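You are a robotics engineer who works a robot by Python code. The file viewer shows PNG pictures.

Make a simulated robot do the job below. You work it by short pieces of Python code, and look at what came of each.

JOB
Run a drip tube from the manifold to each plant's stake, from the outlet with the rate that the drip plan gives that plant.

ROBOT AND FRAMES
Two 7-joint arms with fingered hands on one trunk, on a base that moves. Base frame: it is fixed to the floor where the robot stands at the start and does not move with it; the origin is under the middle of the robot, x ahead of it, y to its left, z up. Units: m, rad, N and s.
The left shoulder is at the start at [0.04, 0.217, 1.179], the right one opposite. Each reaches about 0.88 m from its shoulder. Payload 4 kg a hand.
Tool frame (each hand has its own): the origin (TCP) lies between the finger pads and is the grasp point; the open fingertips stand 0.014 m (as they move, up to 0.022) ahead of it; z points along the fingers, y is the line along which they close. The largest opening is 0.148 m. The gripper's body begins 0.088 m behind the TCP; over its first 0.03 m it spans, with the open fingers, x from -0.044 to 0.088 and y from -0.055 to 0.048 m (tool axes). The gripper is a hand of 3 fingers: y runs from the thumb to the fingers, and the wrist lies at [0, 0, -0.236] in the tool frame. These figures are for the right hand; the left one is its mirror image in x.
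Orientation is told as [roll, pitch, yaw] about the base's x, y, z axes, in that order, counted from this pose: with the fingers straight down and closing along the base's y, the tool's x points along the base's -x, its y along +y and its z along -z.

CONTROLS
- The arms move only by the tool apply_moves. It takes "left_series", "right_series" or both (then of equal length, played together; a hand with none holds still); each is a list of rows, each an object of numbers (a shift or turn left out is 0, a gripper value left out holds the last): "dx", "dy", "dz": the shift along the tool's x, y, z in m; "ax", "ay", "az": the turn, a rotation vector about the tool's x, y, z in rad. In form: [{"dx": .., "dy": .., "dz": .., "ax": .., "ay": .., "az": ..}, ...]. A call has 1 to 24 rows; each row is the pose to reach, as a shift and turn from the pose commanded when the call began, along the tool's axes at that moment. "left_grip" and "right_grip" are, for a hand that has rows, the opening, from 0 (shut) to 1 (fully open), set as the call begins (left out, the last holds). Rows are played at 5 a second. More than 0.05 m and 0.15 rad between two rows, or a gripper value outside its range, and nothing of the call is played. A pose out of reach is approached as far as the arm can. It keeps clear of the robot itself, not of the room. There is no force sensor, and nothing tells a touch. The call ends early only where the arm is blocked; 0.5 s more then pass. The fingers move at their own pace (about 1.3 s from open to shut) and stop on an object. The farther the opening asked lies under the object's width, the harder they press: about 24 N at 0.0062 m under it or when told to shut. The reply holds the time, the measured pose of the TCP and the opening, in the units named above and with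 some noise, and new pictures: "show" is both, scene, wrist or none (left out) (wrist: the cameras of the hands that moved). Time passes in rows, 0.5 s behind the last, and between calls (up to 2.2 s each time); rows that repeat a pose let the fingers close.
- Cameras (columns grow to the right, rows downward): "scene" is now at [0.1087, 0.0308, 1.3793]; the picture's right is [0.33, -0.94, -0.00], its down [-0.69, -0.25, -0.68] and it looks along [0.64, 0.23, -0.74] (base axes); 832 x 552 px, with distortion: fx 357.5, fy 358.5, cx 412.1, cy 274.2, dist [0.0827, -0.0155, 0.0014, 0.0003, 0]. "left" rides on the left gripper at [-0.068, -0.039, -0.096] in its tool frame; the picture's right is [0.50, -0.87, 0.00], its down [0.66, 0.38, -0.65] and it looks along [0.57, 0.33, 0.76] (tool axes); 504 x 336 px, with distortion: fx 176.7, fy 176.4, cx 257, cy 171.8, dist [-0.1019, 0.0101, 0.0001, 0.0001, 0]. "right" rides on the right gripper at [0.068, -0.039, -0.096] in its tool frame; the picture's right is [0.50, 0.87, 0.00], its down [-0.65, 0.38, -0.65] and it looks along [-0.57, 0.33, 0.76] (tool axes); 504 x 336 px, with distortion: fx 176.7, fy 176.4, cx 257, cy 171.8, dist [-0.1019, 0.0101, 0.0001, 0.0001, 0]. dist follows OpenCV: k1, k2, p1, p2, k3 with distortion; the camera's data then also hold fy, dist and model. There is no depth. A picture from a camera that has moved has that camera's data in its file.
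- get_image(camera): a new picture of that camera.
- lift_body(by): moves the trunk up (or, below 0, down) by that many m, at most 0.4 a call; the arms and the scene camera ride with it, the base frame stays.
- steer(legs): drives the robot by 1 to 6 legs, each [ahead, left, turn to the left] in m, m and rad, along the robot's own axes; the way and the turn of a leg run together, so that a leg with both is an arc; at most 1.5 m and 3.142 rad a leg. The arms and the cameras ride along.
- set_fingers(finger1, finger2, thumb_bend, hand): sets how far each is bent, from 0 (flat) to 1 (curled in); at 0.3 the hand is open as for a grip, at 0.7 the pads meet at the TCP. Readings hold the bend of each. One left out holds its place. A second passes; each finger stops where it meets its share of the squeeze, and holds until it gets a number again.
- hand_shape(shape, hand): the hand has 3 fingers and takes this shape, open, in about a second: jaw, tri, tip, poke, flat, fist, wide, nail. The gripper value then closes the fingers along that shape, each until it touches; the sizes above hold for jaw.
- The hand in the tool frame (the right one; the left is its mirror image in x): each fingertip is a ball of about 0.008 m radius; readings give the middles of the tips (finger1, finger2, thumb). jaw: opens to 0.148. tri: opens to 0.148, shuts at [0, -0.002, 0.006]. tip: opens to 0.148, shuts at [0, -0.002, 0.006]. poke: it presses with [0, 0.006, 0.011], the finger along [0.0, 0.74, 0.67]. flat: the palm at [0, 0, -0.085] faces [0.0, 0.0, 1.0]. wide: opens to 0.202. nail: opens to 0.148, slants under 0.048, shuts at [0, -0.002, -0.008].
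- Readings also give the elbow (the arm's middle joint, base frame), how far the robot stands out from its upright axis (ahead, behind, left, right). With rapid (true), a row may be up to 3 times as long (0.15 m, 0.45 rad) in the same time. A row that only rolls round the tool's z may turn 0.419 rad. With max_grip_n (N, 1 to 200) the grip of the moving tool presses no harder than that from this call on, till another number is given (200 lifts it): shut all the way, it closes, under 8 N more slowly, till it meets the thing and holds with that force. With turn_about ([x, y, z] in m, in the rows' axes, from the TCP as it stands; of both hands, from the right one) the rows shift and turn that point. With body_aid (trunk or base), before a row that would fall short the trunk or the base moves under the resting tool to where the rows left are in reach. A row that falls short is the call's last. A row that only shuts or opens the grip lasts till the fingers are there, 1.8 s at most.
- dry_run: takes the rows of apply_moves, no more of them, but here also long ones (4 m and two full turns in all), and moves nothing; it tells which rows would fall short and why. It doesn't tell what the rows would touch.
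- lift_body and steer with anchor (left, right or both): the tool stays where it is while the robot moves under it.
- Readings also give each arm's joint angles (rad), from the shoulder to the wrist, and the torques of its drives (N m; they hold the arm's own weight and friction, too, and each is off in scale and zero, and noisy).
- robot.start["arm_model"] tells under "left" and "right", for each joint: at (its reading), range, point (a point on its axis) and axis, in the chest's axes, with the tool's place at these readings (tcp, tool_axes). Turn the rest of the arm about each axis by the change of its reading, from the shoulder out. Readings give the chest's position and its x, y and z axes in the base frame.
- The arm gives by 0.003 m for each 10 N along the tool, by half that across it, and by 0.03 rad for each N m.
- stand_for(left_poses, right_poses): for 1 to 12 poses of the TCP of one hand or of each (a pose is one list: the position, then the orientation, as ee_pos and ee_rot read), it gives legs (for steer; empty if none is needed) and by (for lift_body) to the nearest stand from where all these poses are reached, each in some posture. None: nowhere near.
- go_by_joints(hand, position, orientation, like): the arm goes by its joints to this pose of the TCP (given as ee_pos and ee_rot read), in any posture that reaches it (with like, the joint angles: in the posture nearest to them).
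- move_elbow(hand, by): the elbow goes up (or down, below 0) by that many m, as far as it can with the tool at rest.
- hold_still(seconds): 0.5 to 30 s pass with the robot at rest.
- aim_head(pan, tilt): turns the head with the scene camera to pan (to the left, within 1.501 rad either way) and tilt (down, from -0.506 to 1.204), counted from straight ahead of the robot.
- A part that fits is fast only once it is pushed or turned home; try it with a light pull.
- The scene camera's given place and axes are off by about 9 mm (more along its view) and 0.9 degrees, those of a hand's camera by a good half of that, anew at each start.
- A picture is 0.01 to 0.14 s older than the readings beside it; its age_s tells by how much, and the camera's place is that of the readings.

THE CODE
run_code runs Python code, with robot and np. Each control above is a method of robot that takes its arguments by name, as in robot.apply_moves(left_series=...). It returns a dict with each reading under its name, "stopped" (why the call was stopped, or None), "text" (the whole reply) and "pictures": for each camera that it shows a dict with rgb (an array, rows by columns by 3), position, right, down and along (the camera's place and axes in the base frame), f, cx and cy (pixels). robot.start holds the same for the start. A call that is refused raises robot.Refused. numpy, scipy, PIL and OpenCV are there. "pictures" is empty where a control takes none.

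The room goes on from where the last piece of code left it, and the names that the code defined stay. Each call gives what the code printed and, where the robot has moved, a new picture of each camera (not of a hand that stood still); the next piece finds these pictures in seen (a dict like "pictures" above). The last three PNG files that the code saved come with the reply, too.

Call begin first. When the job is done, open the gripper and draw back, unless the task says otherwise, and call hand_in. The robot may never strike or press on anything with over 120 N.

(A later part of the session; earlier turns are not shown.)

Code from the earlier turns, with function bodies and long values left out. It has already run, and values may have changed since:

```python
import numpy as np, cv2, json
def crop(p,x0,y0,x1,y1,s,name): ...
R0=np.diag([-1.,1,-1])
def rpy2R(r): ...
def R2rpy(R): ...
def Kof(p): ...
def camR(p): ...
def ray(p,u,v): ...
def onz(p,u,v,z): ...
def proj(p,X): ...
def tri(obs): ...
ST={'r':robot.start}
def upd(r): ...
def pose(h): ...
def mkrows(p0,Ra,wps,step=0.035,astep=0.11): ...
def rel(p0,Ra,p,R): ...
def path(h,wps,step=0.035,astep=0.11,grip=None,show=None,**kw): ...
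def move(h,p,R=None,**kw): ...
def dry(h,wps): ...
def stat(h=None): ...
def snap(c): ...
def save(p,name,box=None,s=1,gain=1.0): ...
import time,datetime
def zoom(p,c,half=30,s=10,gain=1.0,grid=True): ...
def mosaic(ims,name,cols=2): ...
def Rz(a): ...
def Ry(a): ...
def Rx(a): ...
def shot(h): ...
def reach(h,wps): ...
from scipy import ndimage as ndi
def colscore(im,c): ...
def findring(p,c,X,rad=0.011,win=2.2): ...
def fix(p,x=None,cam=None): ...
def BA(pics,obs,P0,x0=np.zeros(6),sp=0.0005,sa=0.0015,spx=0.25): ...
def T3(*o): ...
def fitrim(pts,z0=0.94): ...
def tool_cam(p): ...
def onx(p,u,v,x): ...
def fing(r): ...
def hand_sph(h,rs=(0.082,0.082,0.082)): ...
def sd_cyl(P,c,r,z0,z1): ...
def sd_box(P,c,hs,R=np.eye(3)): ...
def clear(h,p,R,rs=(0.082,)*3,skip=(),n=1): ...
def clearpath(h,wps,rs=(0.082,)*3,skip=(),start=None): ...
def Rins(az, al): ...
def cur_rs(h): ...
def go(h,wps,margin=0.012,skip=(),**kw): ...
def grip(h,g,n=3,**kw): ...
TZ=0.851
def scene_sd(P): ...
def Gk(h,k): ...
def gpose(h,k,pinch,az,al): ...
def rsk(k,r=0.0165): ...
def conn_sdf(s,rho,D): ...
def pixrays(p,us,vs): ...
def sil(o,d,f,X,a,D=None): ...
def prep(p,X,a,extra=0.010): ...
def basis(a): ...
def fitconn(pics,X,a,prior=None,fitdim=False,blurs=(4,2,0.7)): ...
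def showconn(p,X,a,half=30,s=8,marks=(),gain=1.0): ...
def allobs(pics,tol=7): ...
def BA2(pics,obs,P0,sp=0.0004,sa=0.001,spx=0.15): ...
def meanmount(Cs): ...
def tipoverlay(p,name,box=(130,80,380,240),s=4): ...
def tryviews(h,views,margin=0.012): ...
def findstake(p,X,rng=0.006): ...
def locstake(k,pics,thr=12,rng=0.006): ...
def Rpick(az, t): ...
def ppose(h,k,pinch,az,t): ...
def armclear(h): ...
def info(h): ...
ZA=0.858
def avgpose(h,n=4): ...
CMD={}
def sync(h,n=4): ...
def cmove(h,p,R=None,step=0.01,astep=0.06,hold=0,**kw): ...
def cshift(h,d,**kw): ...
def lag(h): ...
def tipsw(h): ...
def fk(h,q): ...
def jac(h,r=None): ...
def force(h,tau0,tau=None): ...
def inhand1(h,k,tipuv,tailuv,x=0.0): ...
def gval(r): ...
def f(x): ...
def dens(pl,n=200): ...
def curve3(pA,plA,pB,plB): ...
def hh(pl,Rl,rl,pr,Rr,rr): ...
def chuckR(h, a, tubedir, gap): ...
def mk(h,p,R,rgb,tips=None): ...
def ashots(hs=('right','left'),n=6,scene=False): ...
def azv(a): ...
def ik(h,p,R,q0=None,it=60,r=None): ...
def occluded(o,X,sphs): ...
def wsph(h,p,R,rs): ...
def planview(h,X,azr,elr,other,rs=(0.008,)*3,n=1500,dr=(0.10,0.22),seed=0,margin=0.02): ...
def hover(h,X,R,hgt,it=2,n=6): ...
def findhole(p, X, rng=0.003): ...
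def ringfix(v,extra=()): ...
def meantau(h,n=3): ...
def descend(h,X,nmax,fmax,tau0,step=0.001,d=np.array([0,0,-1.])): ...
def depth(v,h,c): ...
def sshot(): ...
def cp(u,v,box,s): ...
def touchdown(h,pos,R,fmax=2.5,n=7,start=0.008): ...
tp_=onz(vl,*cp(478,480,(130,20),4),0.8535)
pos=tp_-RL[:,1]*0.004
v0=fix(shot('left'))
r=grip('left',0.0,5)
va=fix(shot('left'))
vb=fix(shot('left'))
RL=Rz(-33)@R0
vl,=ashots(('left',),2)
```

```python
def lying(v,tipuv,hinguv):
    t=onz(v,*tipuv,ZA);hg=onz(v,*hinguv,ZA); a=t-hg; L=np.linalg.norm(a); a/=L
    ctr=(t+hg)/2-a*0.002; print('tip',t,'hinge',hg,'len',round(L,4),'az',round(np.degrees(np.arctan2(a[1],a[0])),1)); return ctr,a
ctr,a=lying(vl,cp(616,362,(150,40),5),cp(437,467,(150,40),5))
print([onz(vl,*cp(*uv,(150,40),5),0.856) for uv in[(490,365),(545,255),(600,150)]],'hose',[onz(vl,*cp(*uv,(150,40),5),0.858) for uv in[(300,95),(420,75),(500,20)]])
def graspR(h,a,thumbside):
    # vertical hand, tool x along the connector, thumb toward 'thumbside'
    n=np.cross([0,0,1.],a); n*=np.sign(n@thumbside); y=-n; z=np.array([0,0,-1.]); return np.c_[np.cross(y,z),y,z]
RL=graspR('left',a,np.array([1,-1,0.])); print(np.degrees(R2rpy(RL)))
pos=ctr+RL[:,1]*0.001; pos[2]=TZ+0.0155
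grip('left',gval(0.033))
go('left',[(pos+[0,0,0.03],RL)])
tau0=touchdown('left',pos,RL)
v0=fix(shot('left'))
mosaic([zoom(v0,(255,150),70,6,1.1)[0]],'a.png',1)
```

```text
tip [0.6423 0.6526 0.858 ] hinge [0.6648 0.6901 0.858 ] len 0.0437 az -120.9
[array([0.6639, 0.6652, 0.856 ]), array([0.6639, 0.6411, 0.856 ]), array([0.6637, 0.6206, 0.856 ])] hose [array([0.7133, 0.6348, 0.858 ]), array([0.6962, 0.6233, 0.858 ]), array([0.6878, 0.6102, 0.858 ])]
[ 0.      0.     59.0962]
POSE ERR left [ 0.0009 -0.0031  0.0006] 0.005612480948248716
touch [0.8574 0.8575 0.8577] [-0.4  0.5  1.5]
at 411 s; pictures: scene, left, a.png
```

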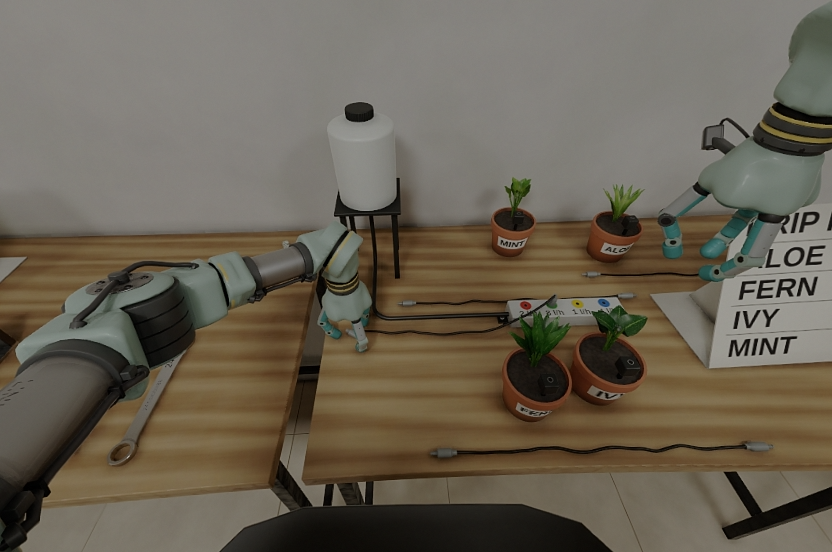

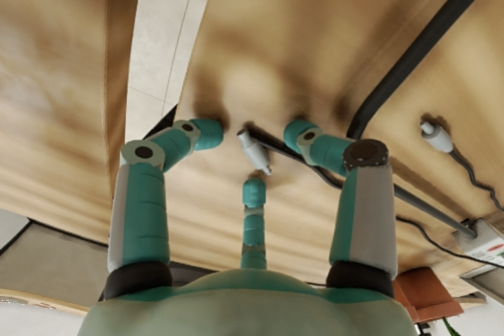

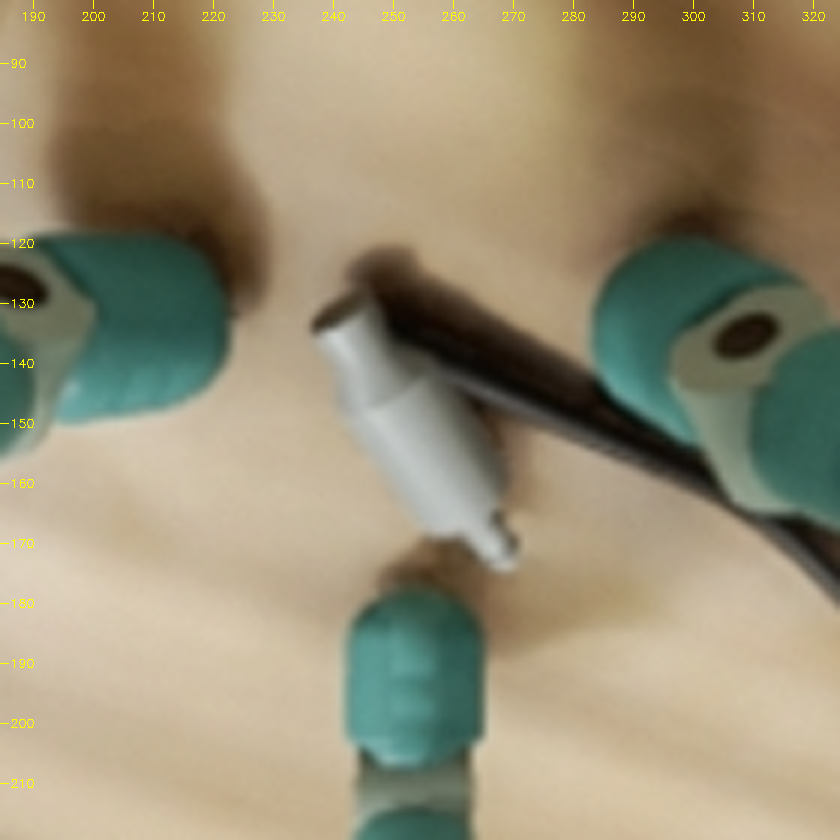

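```python
r=grip('left',0.0,5); print(r['left_gripper_width'],r['left_fingertips'])
cshift('left',[0,0,0.02],step=0.005)
va=fix(shot('left'))
RL2=Rz(-31)@R0
go('left',[([0.54,0.615,0.89],RL2)],step=0.015,astep=0.08,margin=0.008); info('left')
vb=fix(shot('left')); print(ST['r']['left_gripper_width'])
mosaic([zoom(v,(255,150),60,5,1.1)[0] for v in (va,vb)],'a.png',2)
```

```text
0.0145 [[-0.006, 0.0084, 0.0021], [0.0078, 0.0088, 0.0033], [0.0, -0.0142, 0.0059]]
left [0.5387, 0.6131, 0.889] q [1.344, 0.353, -1.836, 1.649, -2.264, 1.484, -1.166] elbow [0.454, 0.8648, 1.2232] arm (0.1859, 'plant_fern') hand (0.0239, 'table', 'th9')
0.0142
at 420 s; pictures: scene, left, a.png
```

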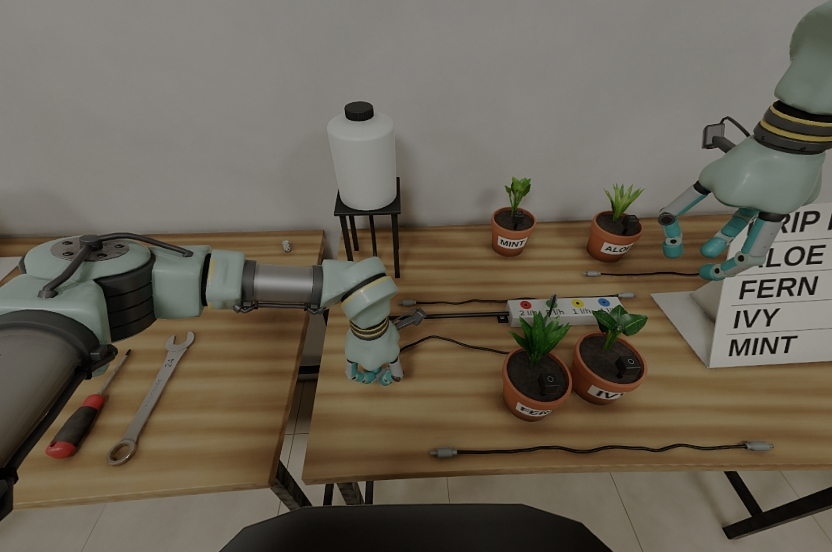

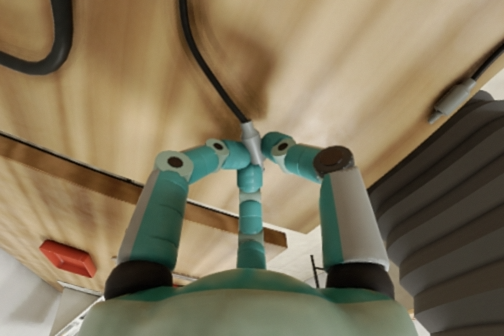

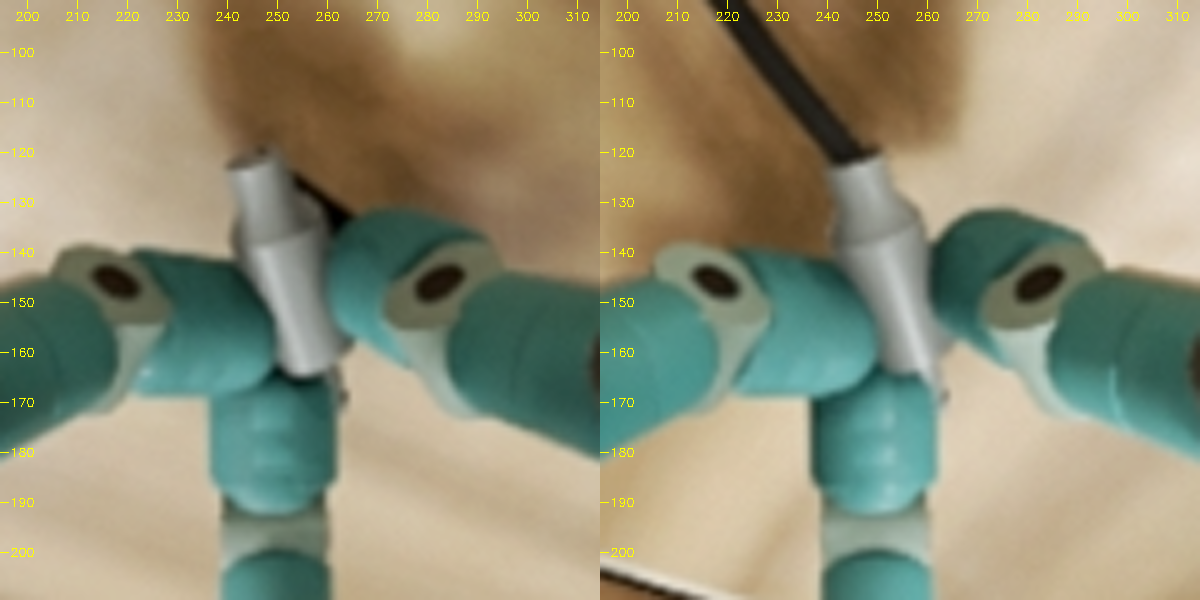

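```python
sync('left',2); p,R=CMD['left']
cmove('left',[p[0],p[1],TZ+0.017],R,step=0.006)
grip('left',gval(0.03),4)
cshift('left',[0,0,0.05])
go('left',[([0.60,0.53,0.93],Rz(-45)@R0)]); info('left')
vl,=ashots(('left',),2)
save(vl,'a.png',(130,10,390,230),4,1.1)
```

```text
left [0.5996, 0.5285, 0.9316] q [1.424, 0.084, -1.806, 1.257, -2.08, 1.529, -1.604] elbow [0.4685, 0.7684, 1.2506] arm (0.1409, 'plant_fern') hand (0.0642, 'plant_fern', 'cam')
at 429 s; pictures: scene, left, a.png
```

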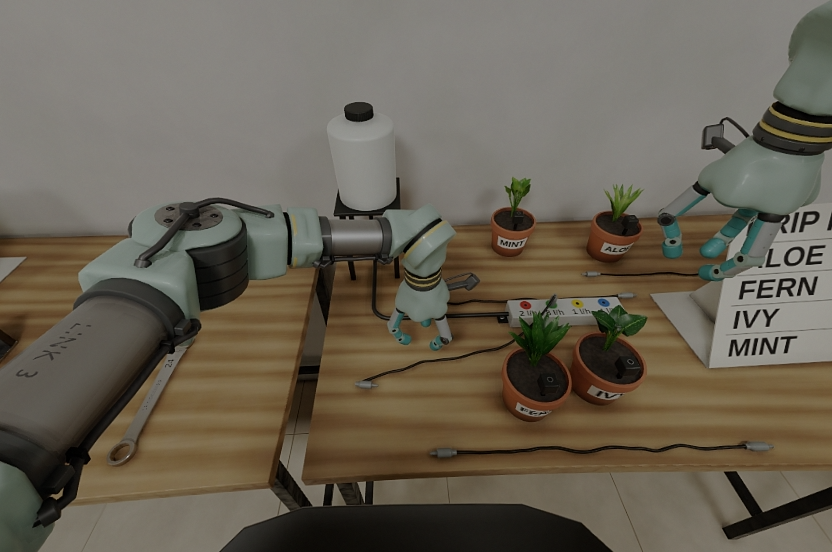

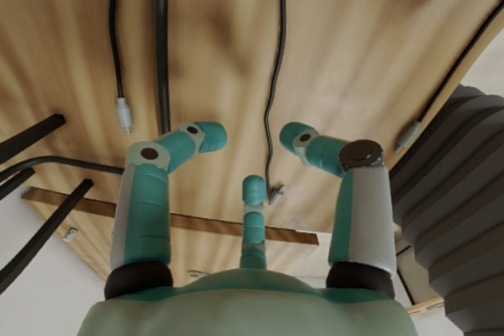

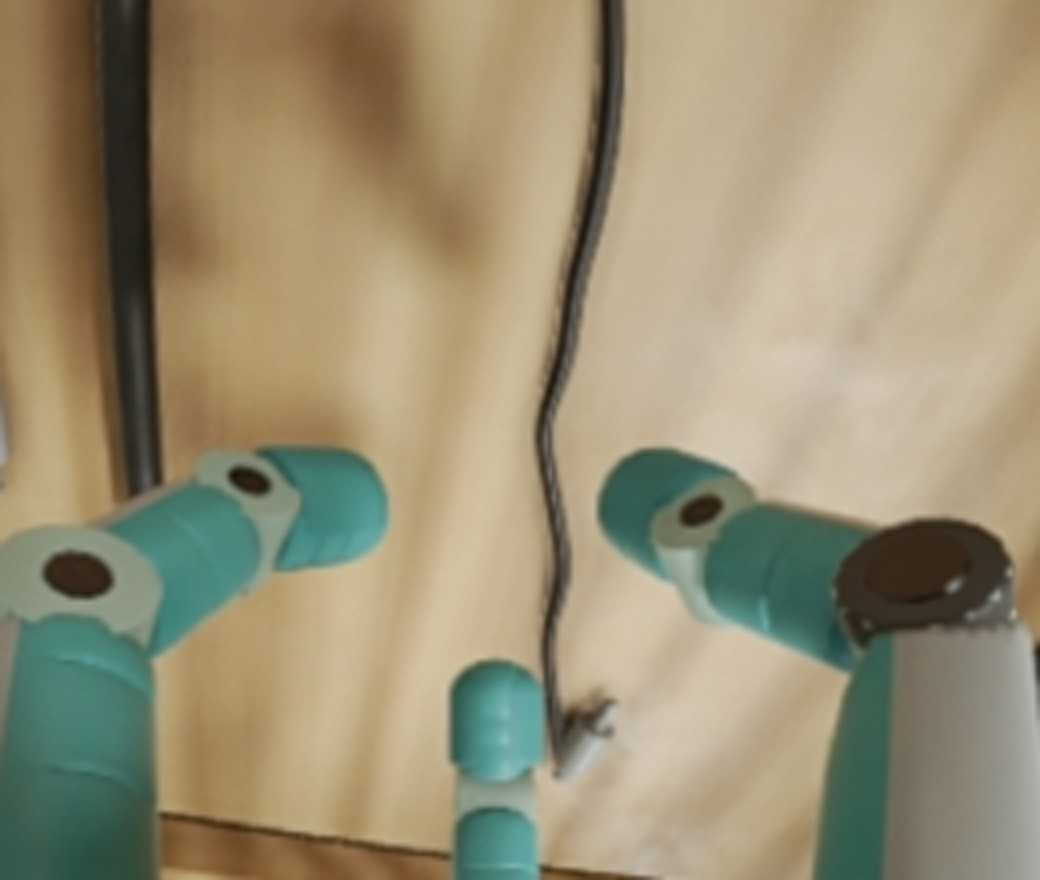

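```python
pts=np.array([onz(vl,*cp(*uv,(130,10),4),0.854) for uv in [(575,300),(546,420),(553,500),(562,560),(550,640),(558,775)]]); print(pts,np.linalg.norm(pts-pts[-1],axis=1))
tp_=pts[2]; d=pts[3]-pts[1]; d[2]=0; d/=np.linalg.norm(d); print(d)
RL=graspR('left',d,np.array([-1,0,0.])); print(np.degrees(R2rpy(RL)))
pos=tp_+RL[:,1]*0.003; pos[2]=TZ+0.0155
grip('left',gval(0.028))
go('left',[(pos+[0,0,0.03],RL)])
tau0=touchdown('left',pos,RL,fmax=3.5,n=8)
v0=fix(shot('left'))
r=grip('left',0.0,5); print(r['left_fingertips'])
va=fix(shot('left'))
cshift('left',[0,0,0.03],step=0.005); print(ST['r']['left_fingertips'])
vb=fix(shot('left'))
mosaic([zoom(v,(260,160),70,4,1.1)[0] for v in (v0,va,vb)],'a.png',3)
```

```text
[[0.5897 0.4923 0.854 ]
 [0.5875 0.5235 0.854 ]
 [0.5786 0.5459 0.854 ]
 [0.5699 0.5648 0.854 ]
 [0.564  0.5962 0.854 ]
 [0.5399 0.6626 0.854 ]] [0.1773 0.147  0.1229 0.1022 0.0706 0.    ]
[-0.3932  0.9194  0.    ]
[  0.       0.     -66.8452]
touch [0.8584 0.8591 0.8588] [-0.2 -0.3  5. ]
[[-0.0115, 0.0072, 0.0063], [0.0091, 0.0062, 0.0065], [-0.0004, -0.012, 0.0063]]
[[-0.0017, 0.0033, 0.005], [0.0059, 0.004, 0.0072], [-0.0004, -0.0044, 0.0056]]
at 442 s; pictures: scene, left, a.png
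```

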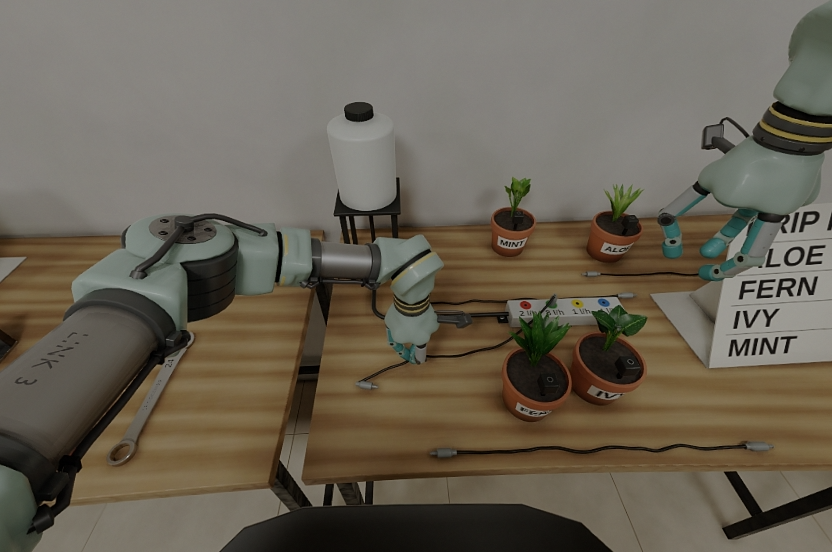

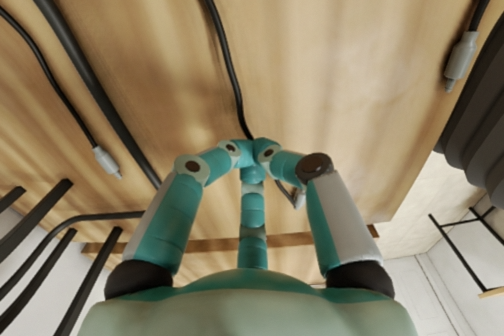

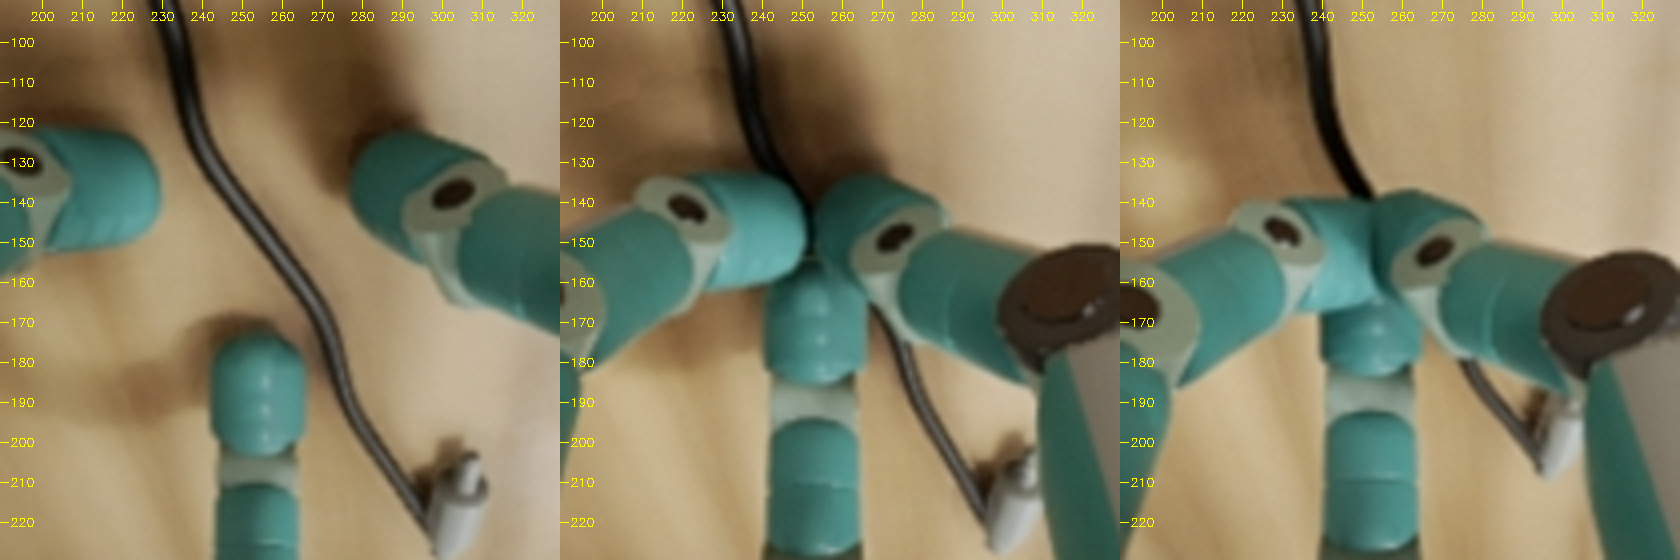

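```python
cshift('left',[0,0,0.04],step=0.006); print(ST['r']['left_fingertips'])
vb=fix(shot('left')); sc=sshot()
mosaic([zoom(vb,(260,160),70,4,1.1)[0],zoom(sc,(410,355),70,4,1.4)[0]],'a.png',2)
```

```text
[[-0.0017, 0.0033, 0.005], [0.0059, 0.004, 0.0072], [-0.0004, -0.0044, 0.0056]]
at 444 s; pictures: scene, left, a.png
```

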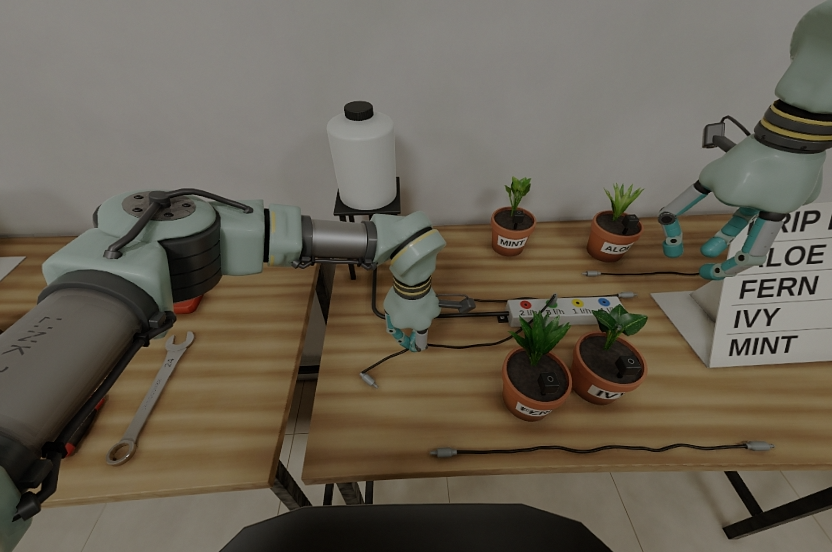

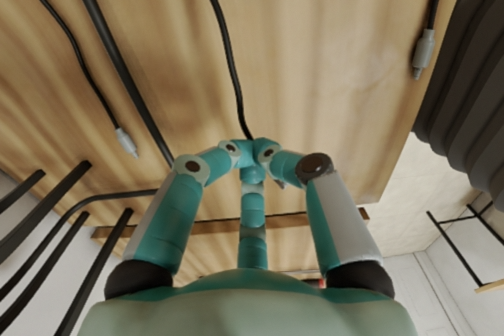

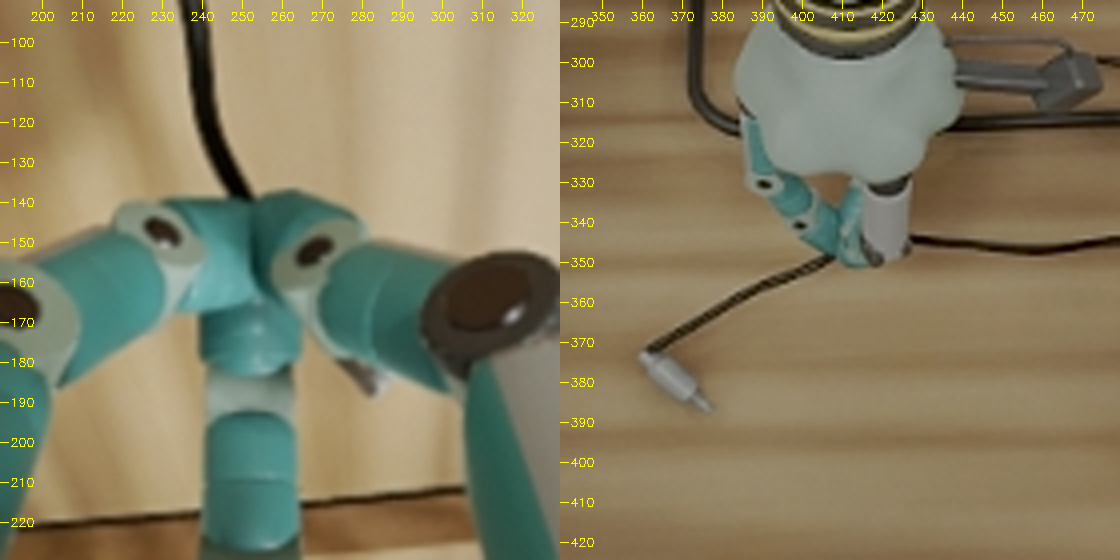

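```python
p,R=CMD['left']; cmove('left',[p[0],p[1],TZ+0.02],R,step=0.01)
grip('left',gval(0.04),4); cshift('left',[0,0,0.05])
go('left',[([0.56,0.66,1.08],Rz(0)@R0),([0.42,0.95,1.15],Rz(60)@R0)])
grip('right',gval(0.033))
go('right',[([0.55,0.45,1.17],Rz(120)@R0),([0.53,0.645,1.02],Rz(120)@R0),([0.53,0.645,0.925],Rz(120)@R0)]); info('right')
vr,=ashots(('right',),2)
save(vr,'a.png',(150,40,350,220),5,1.3)
```

```text
POSE ERR left [ 0.0019  0.0035 -0.0027] 0.012491921063614693
right [0.5323, 0.6448, 0.9256] q [1.464, -0.07, -1.922, 1.363, -2.025, 1.44, 0.524] elbow [0.4676, 0.3912, 1.2632] arm (0.163, 'plant_fern') hand (0.0605, 'table', 'th9')
at 462 s; pictures: scene, right, left, a.png
```

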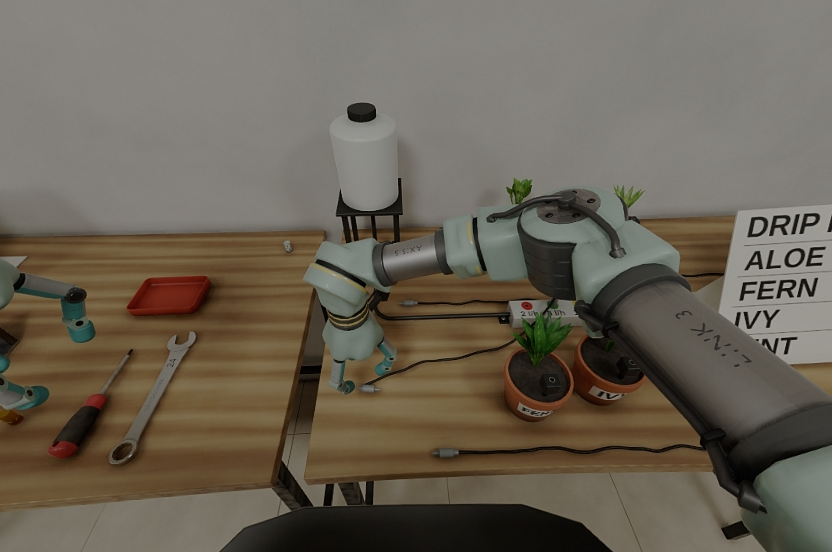

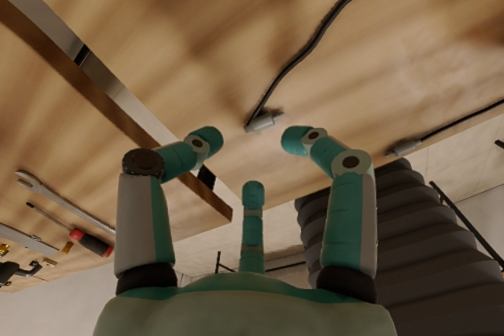

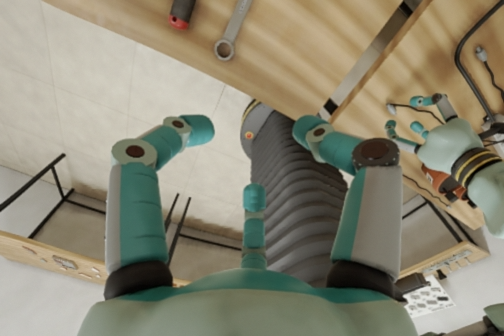

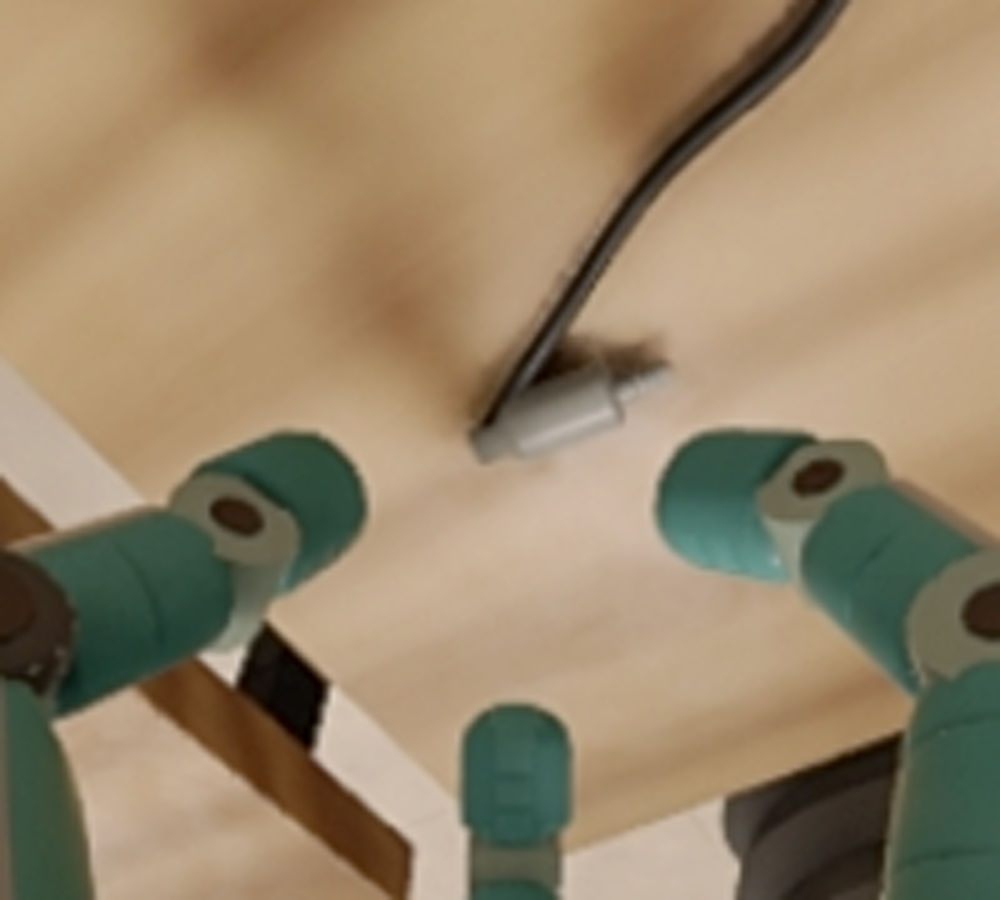

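```python
def pickbarrel(h,ctr,a,thumbside,r=0.033,off=0.001):
    R=graspR(h,a,np.array(thumbside,float)); pos=ctr+R[:,1]*off; pos[2]=TZ+0.0155
    print('yaw',np.degrees(R2rpy(R))[2],clear(h,pos,R,(r,)*3,skip=('table',)))
    grip(h,gval(r)); go(h,[(pos+[0,0,0.035],R)],margin=0.004)
    touchdown(h,pos,R,fmax=2.5)
    v0=fix(shot(h))
    rr=grip(h,0.0,5); print('closed',rr[h+'_gripper_width'],rr[h+'_fingertips'])
    cshift(h,[0,0,0.03],step=0.006); print('lifted',ST['r'][h+'_gripper_width'])
    v1=fix(shot(h)); mosaic([zoom(v,(255,150),50,5,1.3)[0] for v in (v0,v1)],'b.png',2)
    return ST['r'][h+'_gripper_width']>0.008
ctr,a=lying(vr,cp(672,370,(150,40),5),cp(478,448,(150,40),5))
ok=pickbarrel('right',ctr,a,[1,0,0])
if ok:
    p,R=pose('right')
    go('right',[([0.56,0.58,1.0],R),([0.60,0.48,1.17],Rz(115)@R)],step=0.02); info('right')
    print(ST['r']['right_gripper_width'])
```

```text
tip [0.526  0.6123 0.858 ] hinge [0.5305 0.656  0.858 ] len 0.0439 az -95.8
yaw 84.18397347676597 (0.1474, 'pot_fern', 'cam')
touch [0.8605 0.8584 0.8588] [-0.4 -0.3  3.4]
closed 0.0129 [[0.009, 0.0025, 0.0016], [-0.0194, 0.013, 0.0061], [-0.0002, -0.0021, 0.0037]]
lifted 0.0125
right [0.5986, 0.4784, 1.1698] q [1.977, 0.318, -1.909, 1.506, -1.684, 1.686, -1.325] elbow [0.4393, 0.2481, 1.4428] arm (0.1935, 'tank') hand (0.1409, 'tank', 'cam')
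0.0125
at 484 s; pictures: scene, right, b.png
```

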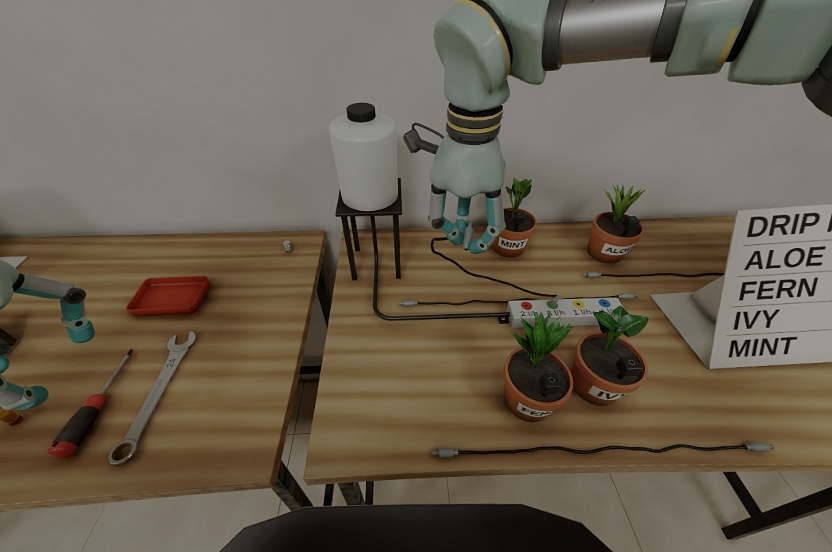

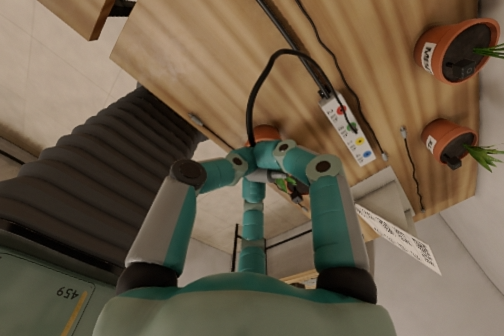

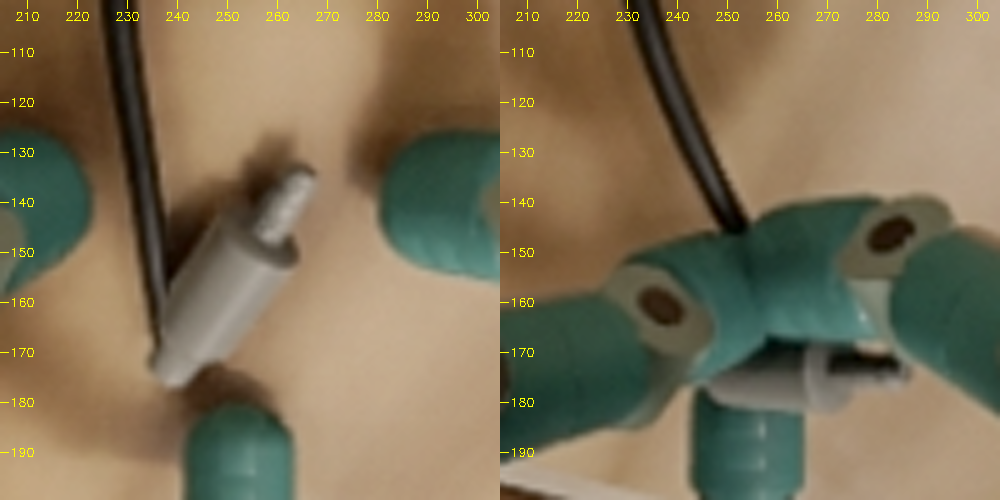

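```python
def ridge(p):
    g=cv2.GaussianBlur(p['rgb'].astype(np.float32).max(2),(0,0),0.6); k=7 if p['f']>300 else 13
    cl=cv2.morphologyEx(g,cv2.MORPH_CLOSE,cv2.getStructuringElement(cv2.MORPH_ELLIPSE,(k,k)))
    return cv2.GaussianBlur((cl-g)/(cl+25),(0,0),1.0)
def fproj(p,X):
    Xc=(X-p['position'])@camR(p); z=np.maximum(Xc[...,2],1e-3); x=Xc[...,0]/z;y=Xc[...,1]/z; r2=np.minimum(x*x+y*y,4); k=p['dist']
    f=1+k[0]*r2+k[1]*r2*r2
    return p['f']*x*f+p['cx'],p['fy']*y*f+p['cy']
def tracetube(views,H,s0=0.03,s1=0.16,n=60000,hsd=0.008,seed=0,d0=None):
    rng=np.random.default_rng(seed); maps=[ridge(v) for v in views]; ss=np.linspace(s0,s1,18)
    def curves(Q):
        d=Q[:,3:6]/np.linalg.norm(Q[:,3:6],axis=1)[:,None]; t=np.linspace(0,s1,33)[None,:,None]
        D=d[:,None]+Q[:,None,6:9]*t+Q[:,None,9:12]*t*(t-s1); D/=np.linalg.norm(D,axis=2)[...,None]
        P=Q[:,None,:3]+np.cumsum(D,1)*(s1/32)-D[:,:1]*(s1/32); return P
    def score(Q):
        P=curves(Q)[:,int(s0/s1*32):]; sc=[]
        for v,m in zip(views,maps):
            u,w=fproj(v,P); val=np.minimum(ndi.map_coordinates(m,[w,u],order=1),0.35)
            sc.append(val.mean(1))
        sc=np.array(sc); return sc.mean(0)*0.5+sc.min(0)*0.5-0.01*((Q[:,:3]-H)**2).sum(1)/hsd**2*0.3-1e-4*(Q[:,6:9]**2).sum(1)
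    Q=np.c_[H+rng.normal(0,hsd*0.5,(n,3)),rng.normal(0,1,(n,3)) if d0 is None else d0+rng.normal(0,0.4,(n,3)),rng.normal(0,3,(n,3)),np.zeros((n,3))]
    Q[:,3:6]/=np.linalg.norm(Q[:,3:6],axis=1)[:,None]
    S=score(Q)
    for it,sg in enumerate([1,1,0.7,0.7,0.5,0.5,0.3,0.3,0.2,0.2,0.1]):
        top=np.argsort(-S)[:max(20,300>>it)]; Q=Q[top];S=S[top]
        N=Q[rng.integers(len(Q),size=5000)]+rng.normal(0,1,(5000,12))*np.r_[[0.003]*3,[0.08]*3,[1.2]*3,[15]*3]*sg
        Q=np.r_[Q,N];S=np.r_[S,score(N)]
    b=S.argmax(); print('score',S[b]); return curves(Q[b:b+1])[0]
def showcurve(views,P,name='a.png'):
    ims=[]
    for v in views:
        c=proj(v,P[len(P)//2]); half=70 if v['f']>300 else 100; s=4 if v['f']>300 else 3
        im,(u0,v0,_)=zoom(v,c,half,s,1.3)
        for q in (proj(v,P[::2])-[u0,v0]+.5)*s: cv2.circle(im,(int(q[0]),int(q[1])),2,(255,0,0),-1)
        ims.append(im)
    mosaic(ims,name,len(ims))
vr,sc=ashots(('right',),2,scene=True)
t0=time.time(); P=tracetube([vr,sc],vr['tcp']+vr['Rt']@[-0.01,-0.012,0.008],hsd=0.012); print(P[::4],time.time()-t0)
showcurve([vr,sc],P)
```

```text
score 0.34325855777136777
[[0.5917 0.4875 1.1611]
 [0.6075 0.4978 1.1544]
 [0.6224 0.5065 1.1445]
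 [0.636  0.5128 1.1312]
 [0.6478 0.5155 1.1154]
 [0.6577 0.5139 1.0982]
 [0.6658 0.5079 1.0809]
 [0.6724 0.4978 1.065 ]
 [0.6781 0.4841 1.0516]] 2.836968183517456
at 485 s; pictures: scene, a.png
```

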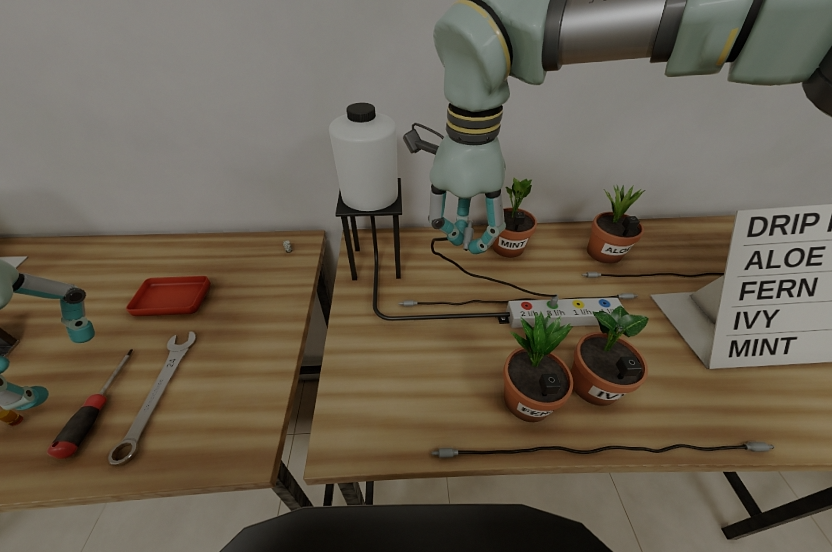

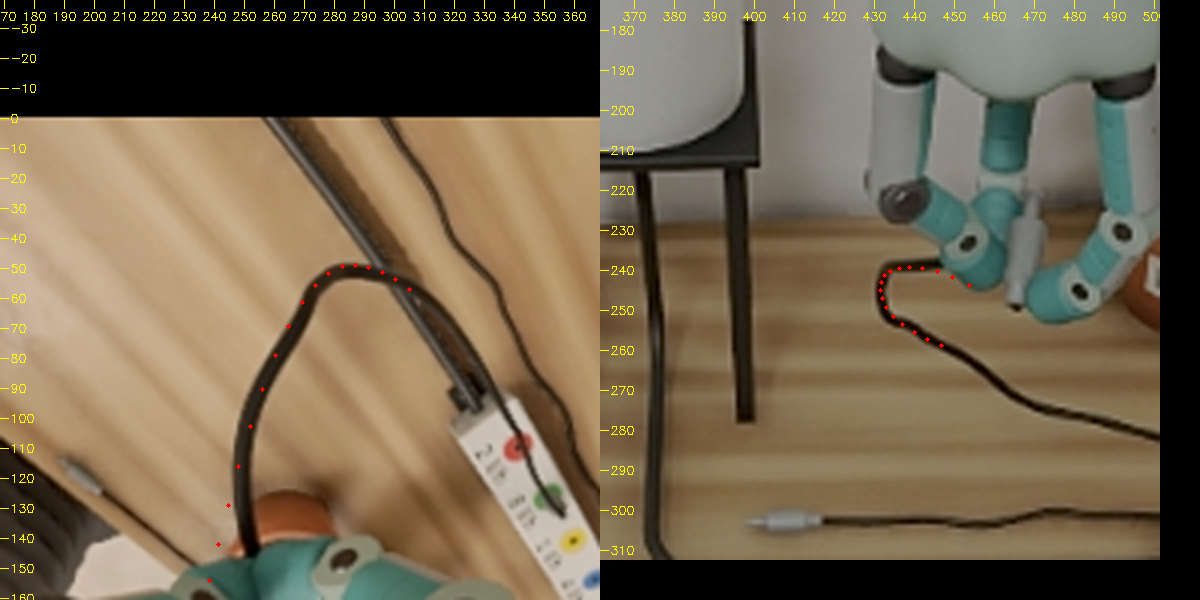

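```python
def plantube(h,P,i,azs,leans=(35,45,55,65,75),r=0.035):
    oh='right' if h=='left' else 'left'; t=P[i-2]-P[i+2]; t/=np.linalg.norm(t); out=[]
    for az in azs:
        for ln in leans:
            z=azv(az)*np.sin(np.radians(ln))+np.array([0,0,-np.cos(np.radians(ln))]); ob=np.degrees(np.arcsin(abs(z@t)))
            x=t-z*(z@t); x/=np.linalg.norm(x); x*=(1 if h=='left' else -1); R=np.c_[x,np.cross(z,x),z]
            p=P[i]-z*0.002+R[:,1]*0.002; o=(*pose(oh),cur_rs(oh))
            c2=(hh(p,R,(r,)*3,*o) if h=='left' else hh(*o,p,R,(r,)*3))[0]; c1=clear(h,p,R,(r,)*3)[0]
            if ob>35 or c1<0.015 or c2<0.02: continue
            q,e,el=ik(h,p,R)
            if e>2e-3: continue
            out.append((ob*0.02+ln*0.02+abs(az-np.mean(azs))*0.01,az,ln,round(ob),c1,c2,p,R,q))
    out.sort(key=lambda x:x[0])
    for o in out[:3]: print(o[1:6],np.round(o[8],2))
    return out[0][6],out[0][7]
def taketube(h,P,pg,RL,via=()):
    oh='right' if h=='left' else 'left'
    grip(h,gval(0.035))
    wps=list(via)+[(pg-RL[:,2]*0.12,RL),(pg-RL[:,2]*0.03,RL)]
    o=(*pose(oh),cur_rs(oh))
    c=min((hh(p,R,(0.035,)*3,*o) if h=='left' else hh(*o,p,R,(0.035,)*3)) for p,R in mkrows(*pose(h),wps,0.015,0.08)); print('hh',c)
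    assert c[0]>0.015
    go(h,wps); go(h,[(pg,RL)],step=0.012)
    v0=fix(shot(h)); r=grip(h,0.0,5); print(r[h+'_fingertips']); v1=fix(shot(h))
    ims=[]
    for v in (v0,v1):
        im,(u0,w0,s)=zoom(v,(255,155),60,4,1.2)
        for q in (proj(v,P[::2])-[u0,w0]+.5)*s: cv2.circle(im,(int(q[0]),int(q[1])),2,(255,0,0),-1)
        ims.append(im)
    mosaic(ims,'a.png',2); info(h)
pg,RL=plantube('left',P,19,(-60,-75,-90,-105))
taketube('left',P,pg,RL)
```

```text
(-105, 55, 30, 0.0352, 0.0477) [ 1.37  0.29 -1.36  0.95 -1.34  1.52 -0.82]
(-90, 65, 29, 0.0616, 0.0421) [ 1.2   0.45 -1.23  1.27 -1.27  1.09 -0.42]
(-105, 65, 22, 0.0355, 0.0466) [ 1.3   0.29 -1.32  0.86 -1.2   1.54 -0.92]
hh (0.0555, 'f29', 'f19')
Traceback (most recent call last):
  File "code74", line 33, in <module>
    taketube('left',P,pg,RL)
    ~~~~~~~~^^^^^^^^^^^^^^^^
  File "code74", line 24, in taketube
    go(h,wps); go(h,[(pg,RL)],step=0.012)
    ~~^^^^^^^
  File "code19", line 8, in go
    if c[0]<min(margin,c0[0]-0.0005): raise RuntimeError('clearance %s'%(c,))
                                      ^^^^^^^^^^^^^^^^^^^^^^^^^^^^^^^^^^^^^^^
RuntimeError: clearance (0.0069, 'tank', 'cam')
at 486 s; pictures: scene, left
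```

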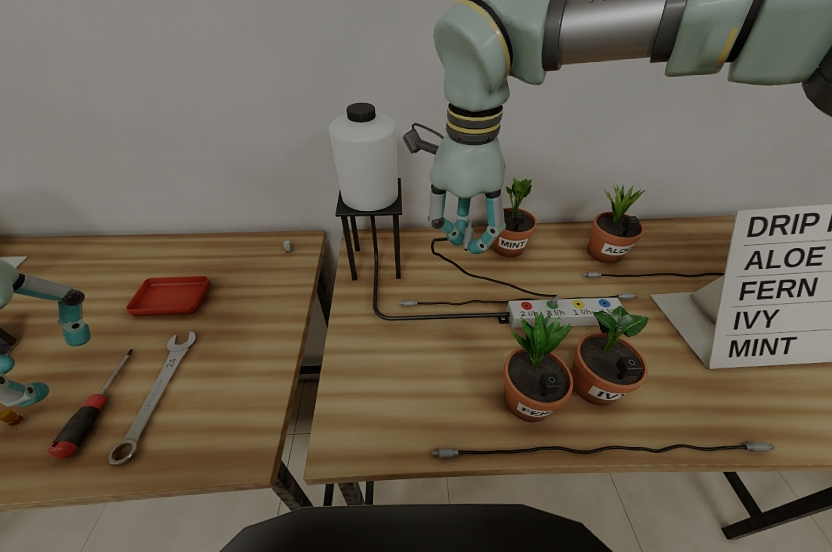

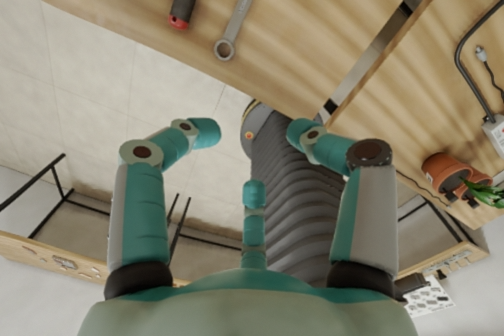

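```python
pg,RL=plantube('left',P,19,(-85,-80))
taketube('left',P,pg,RL)
```

```text
(-85, 65, 32, 0.0719, 0.0398) [ 1.18  0.49 -1.22  1.38 -1.33  0.97 -0.24]
(-85, 75, 23, 0.0739, 0.0399) [ 1.08  0.49 -1.15  1.34 -1.14  0.92 -0.42]
(-80, 65, 34, 0.0829, 0.0363) [ 1.16  0.52 -1.23  1.48 -1.42  0.85 -0.04]
hh (0.0492, 'f29', 'th9')
POSE ERR left [-0.0005 -0.0009 -0.0032] 0.009204505755644977
[[-0.0041, 0.0033, 0.0067], [0.0057, 0.0048, 0.0067], [0.0, -0.0088, 0.0059]]
left [0.6543, 0.517, 1.103] q [1.185, 0.504, -1.234, 1.424, -1.344, 0.937, -0.202] elbow [0.4257, 0.9185, 1.1951] arm (0.1208, 'tank') hand (0.0718, 'tank', 'cam')
at 496 s; pictures: scene, left, a.png
```

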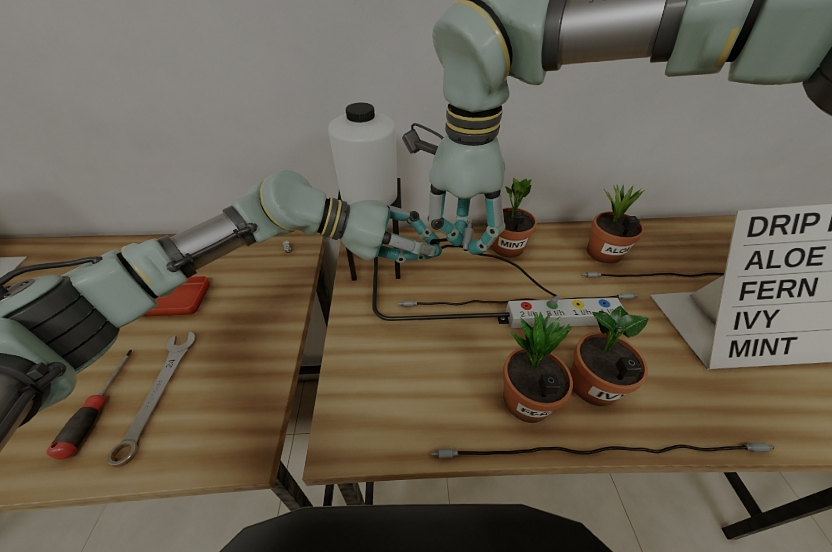

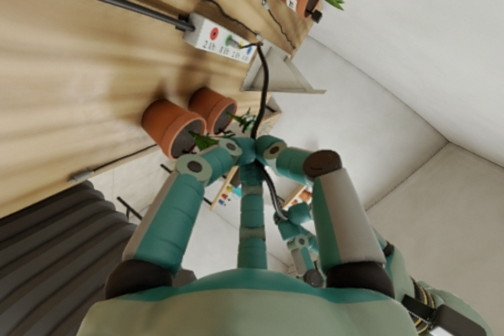

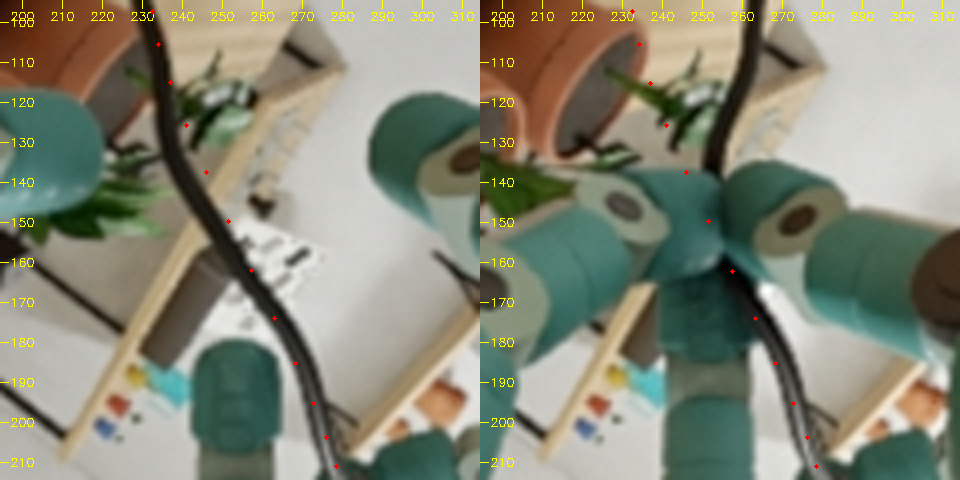

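```python
grip('right',gval(0.055),5); upd(robot.hold_still(seconds=1))
p,R=pose('right')
go('right',[(p+[0,0,0.06],R)],step=0.015)
vr,vl,sc=ashots(n=2,scene=True)
pl=vl['tcp']
mosaic([zoom(vr,proj(vr,pl+[-0.04,0,0.04]),90,3,1.3)[0],zoom(vl,(290,200),90,3,1.2)[0],zoom(sc,proj(sc,pl+[-0.04,0,0.04]),54,5,1.5)[0]],'a.png',3)
```

```text
at 502 s; pictures: scene, right, a.png
```

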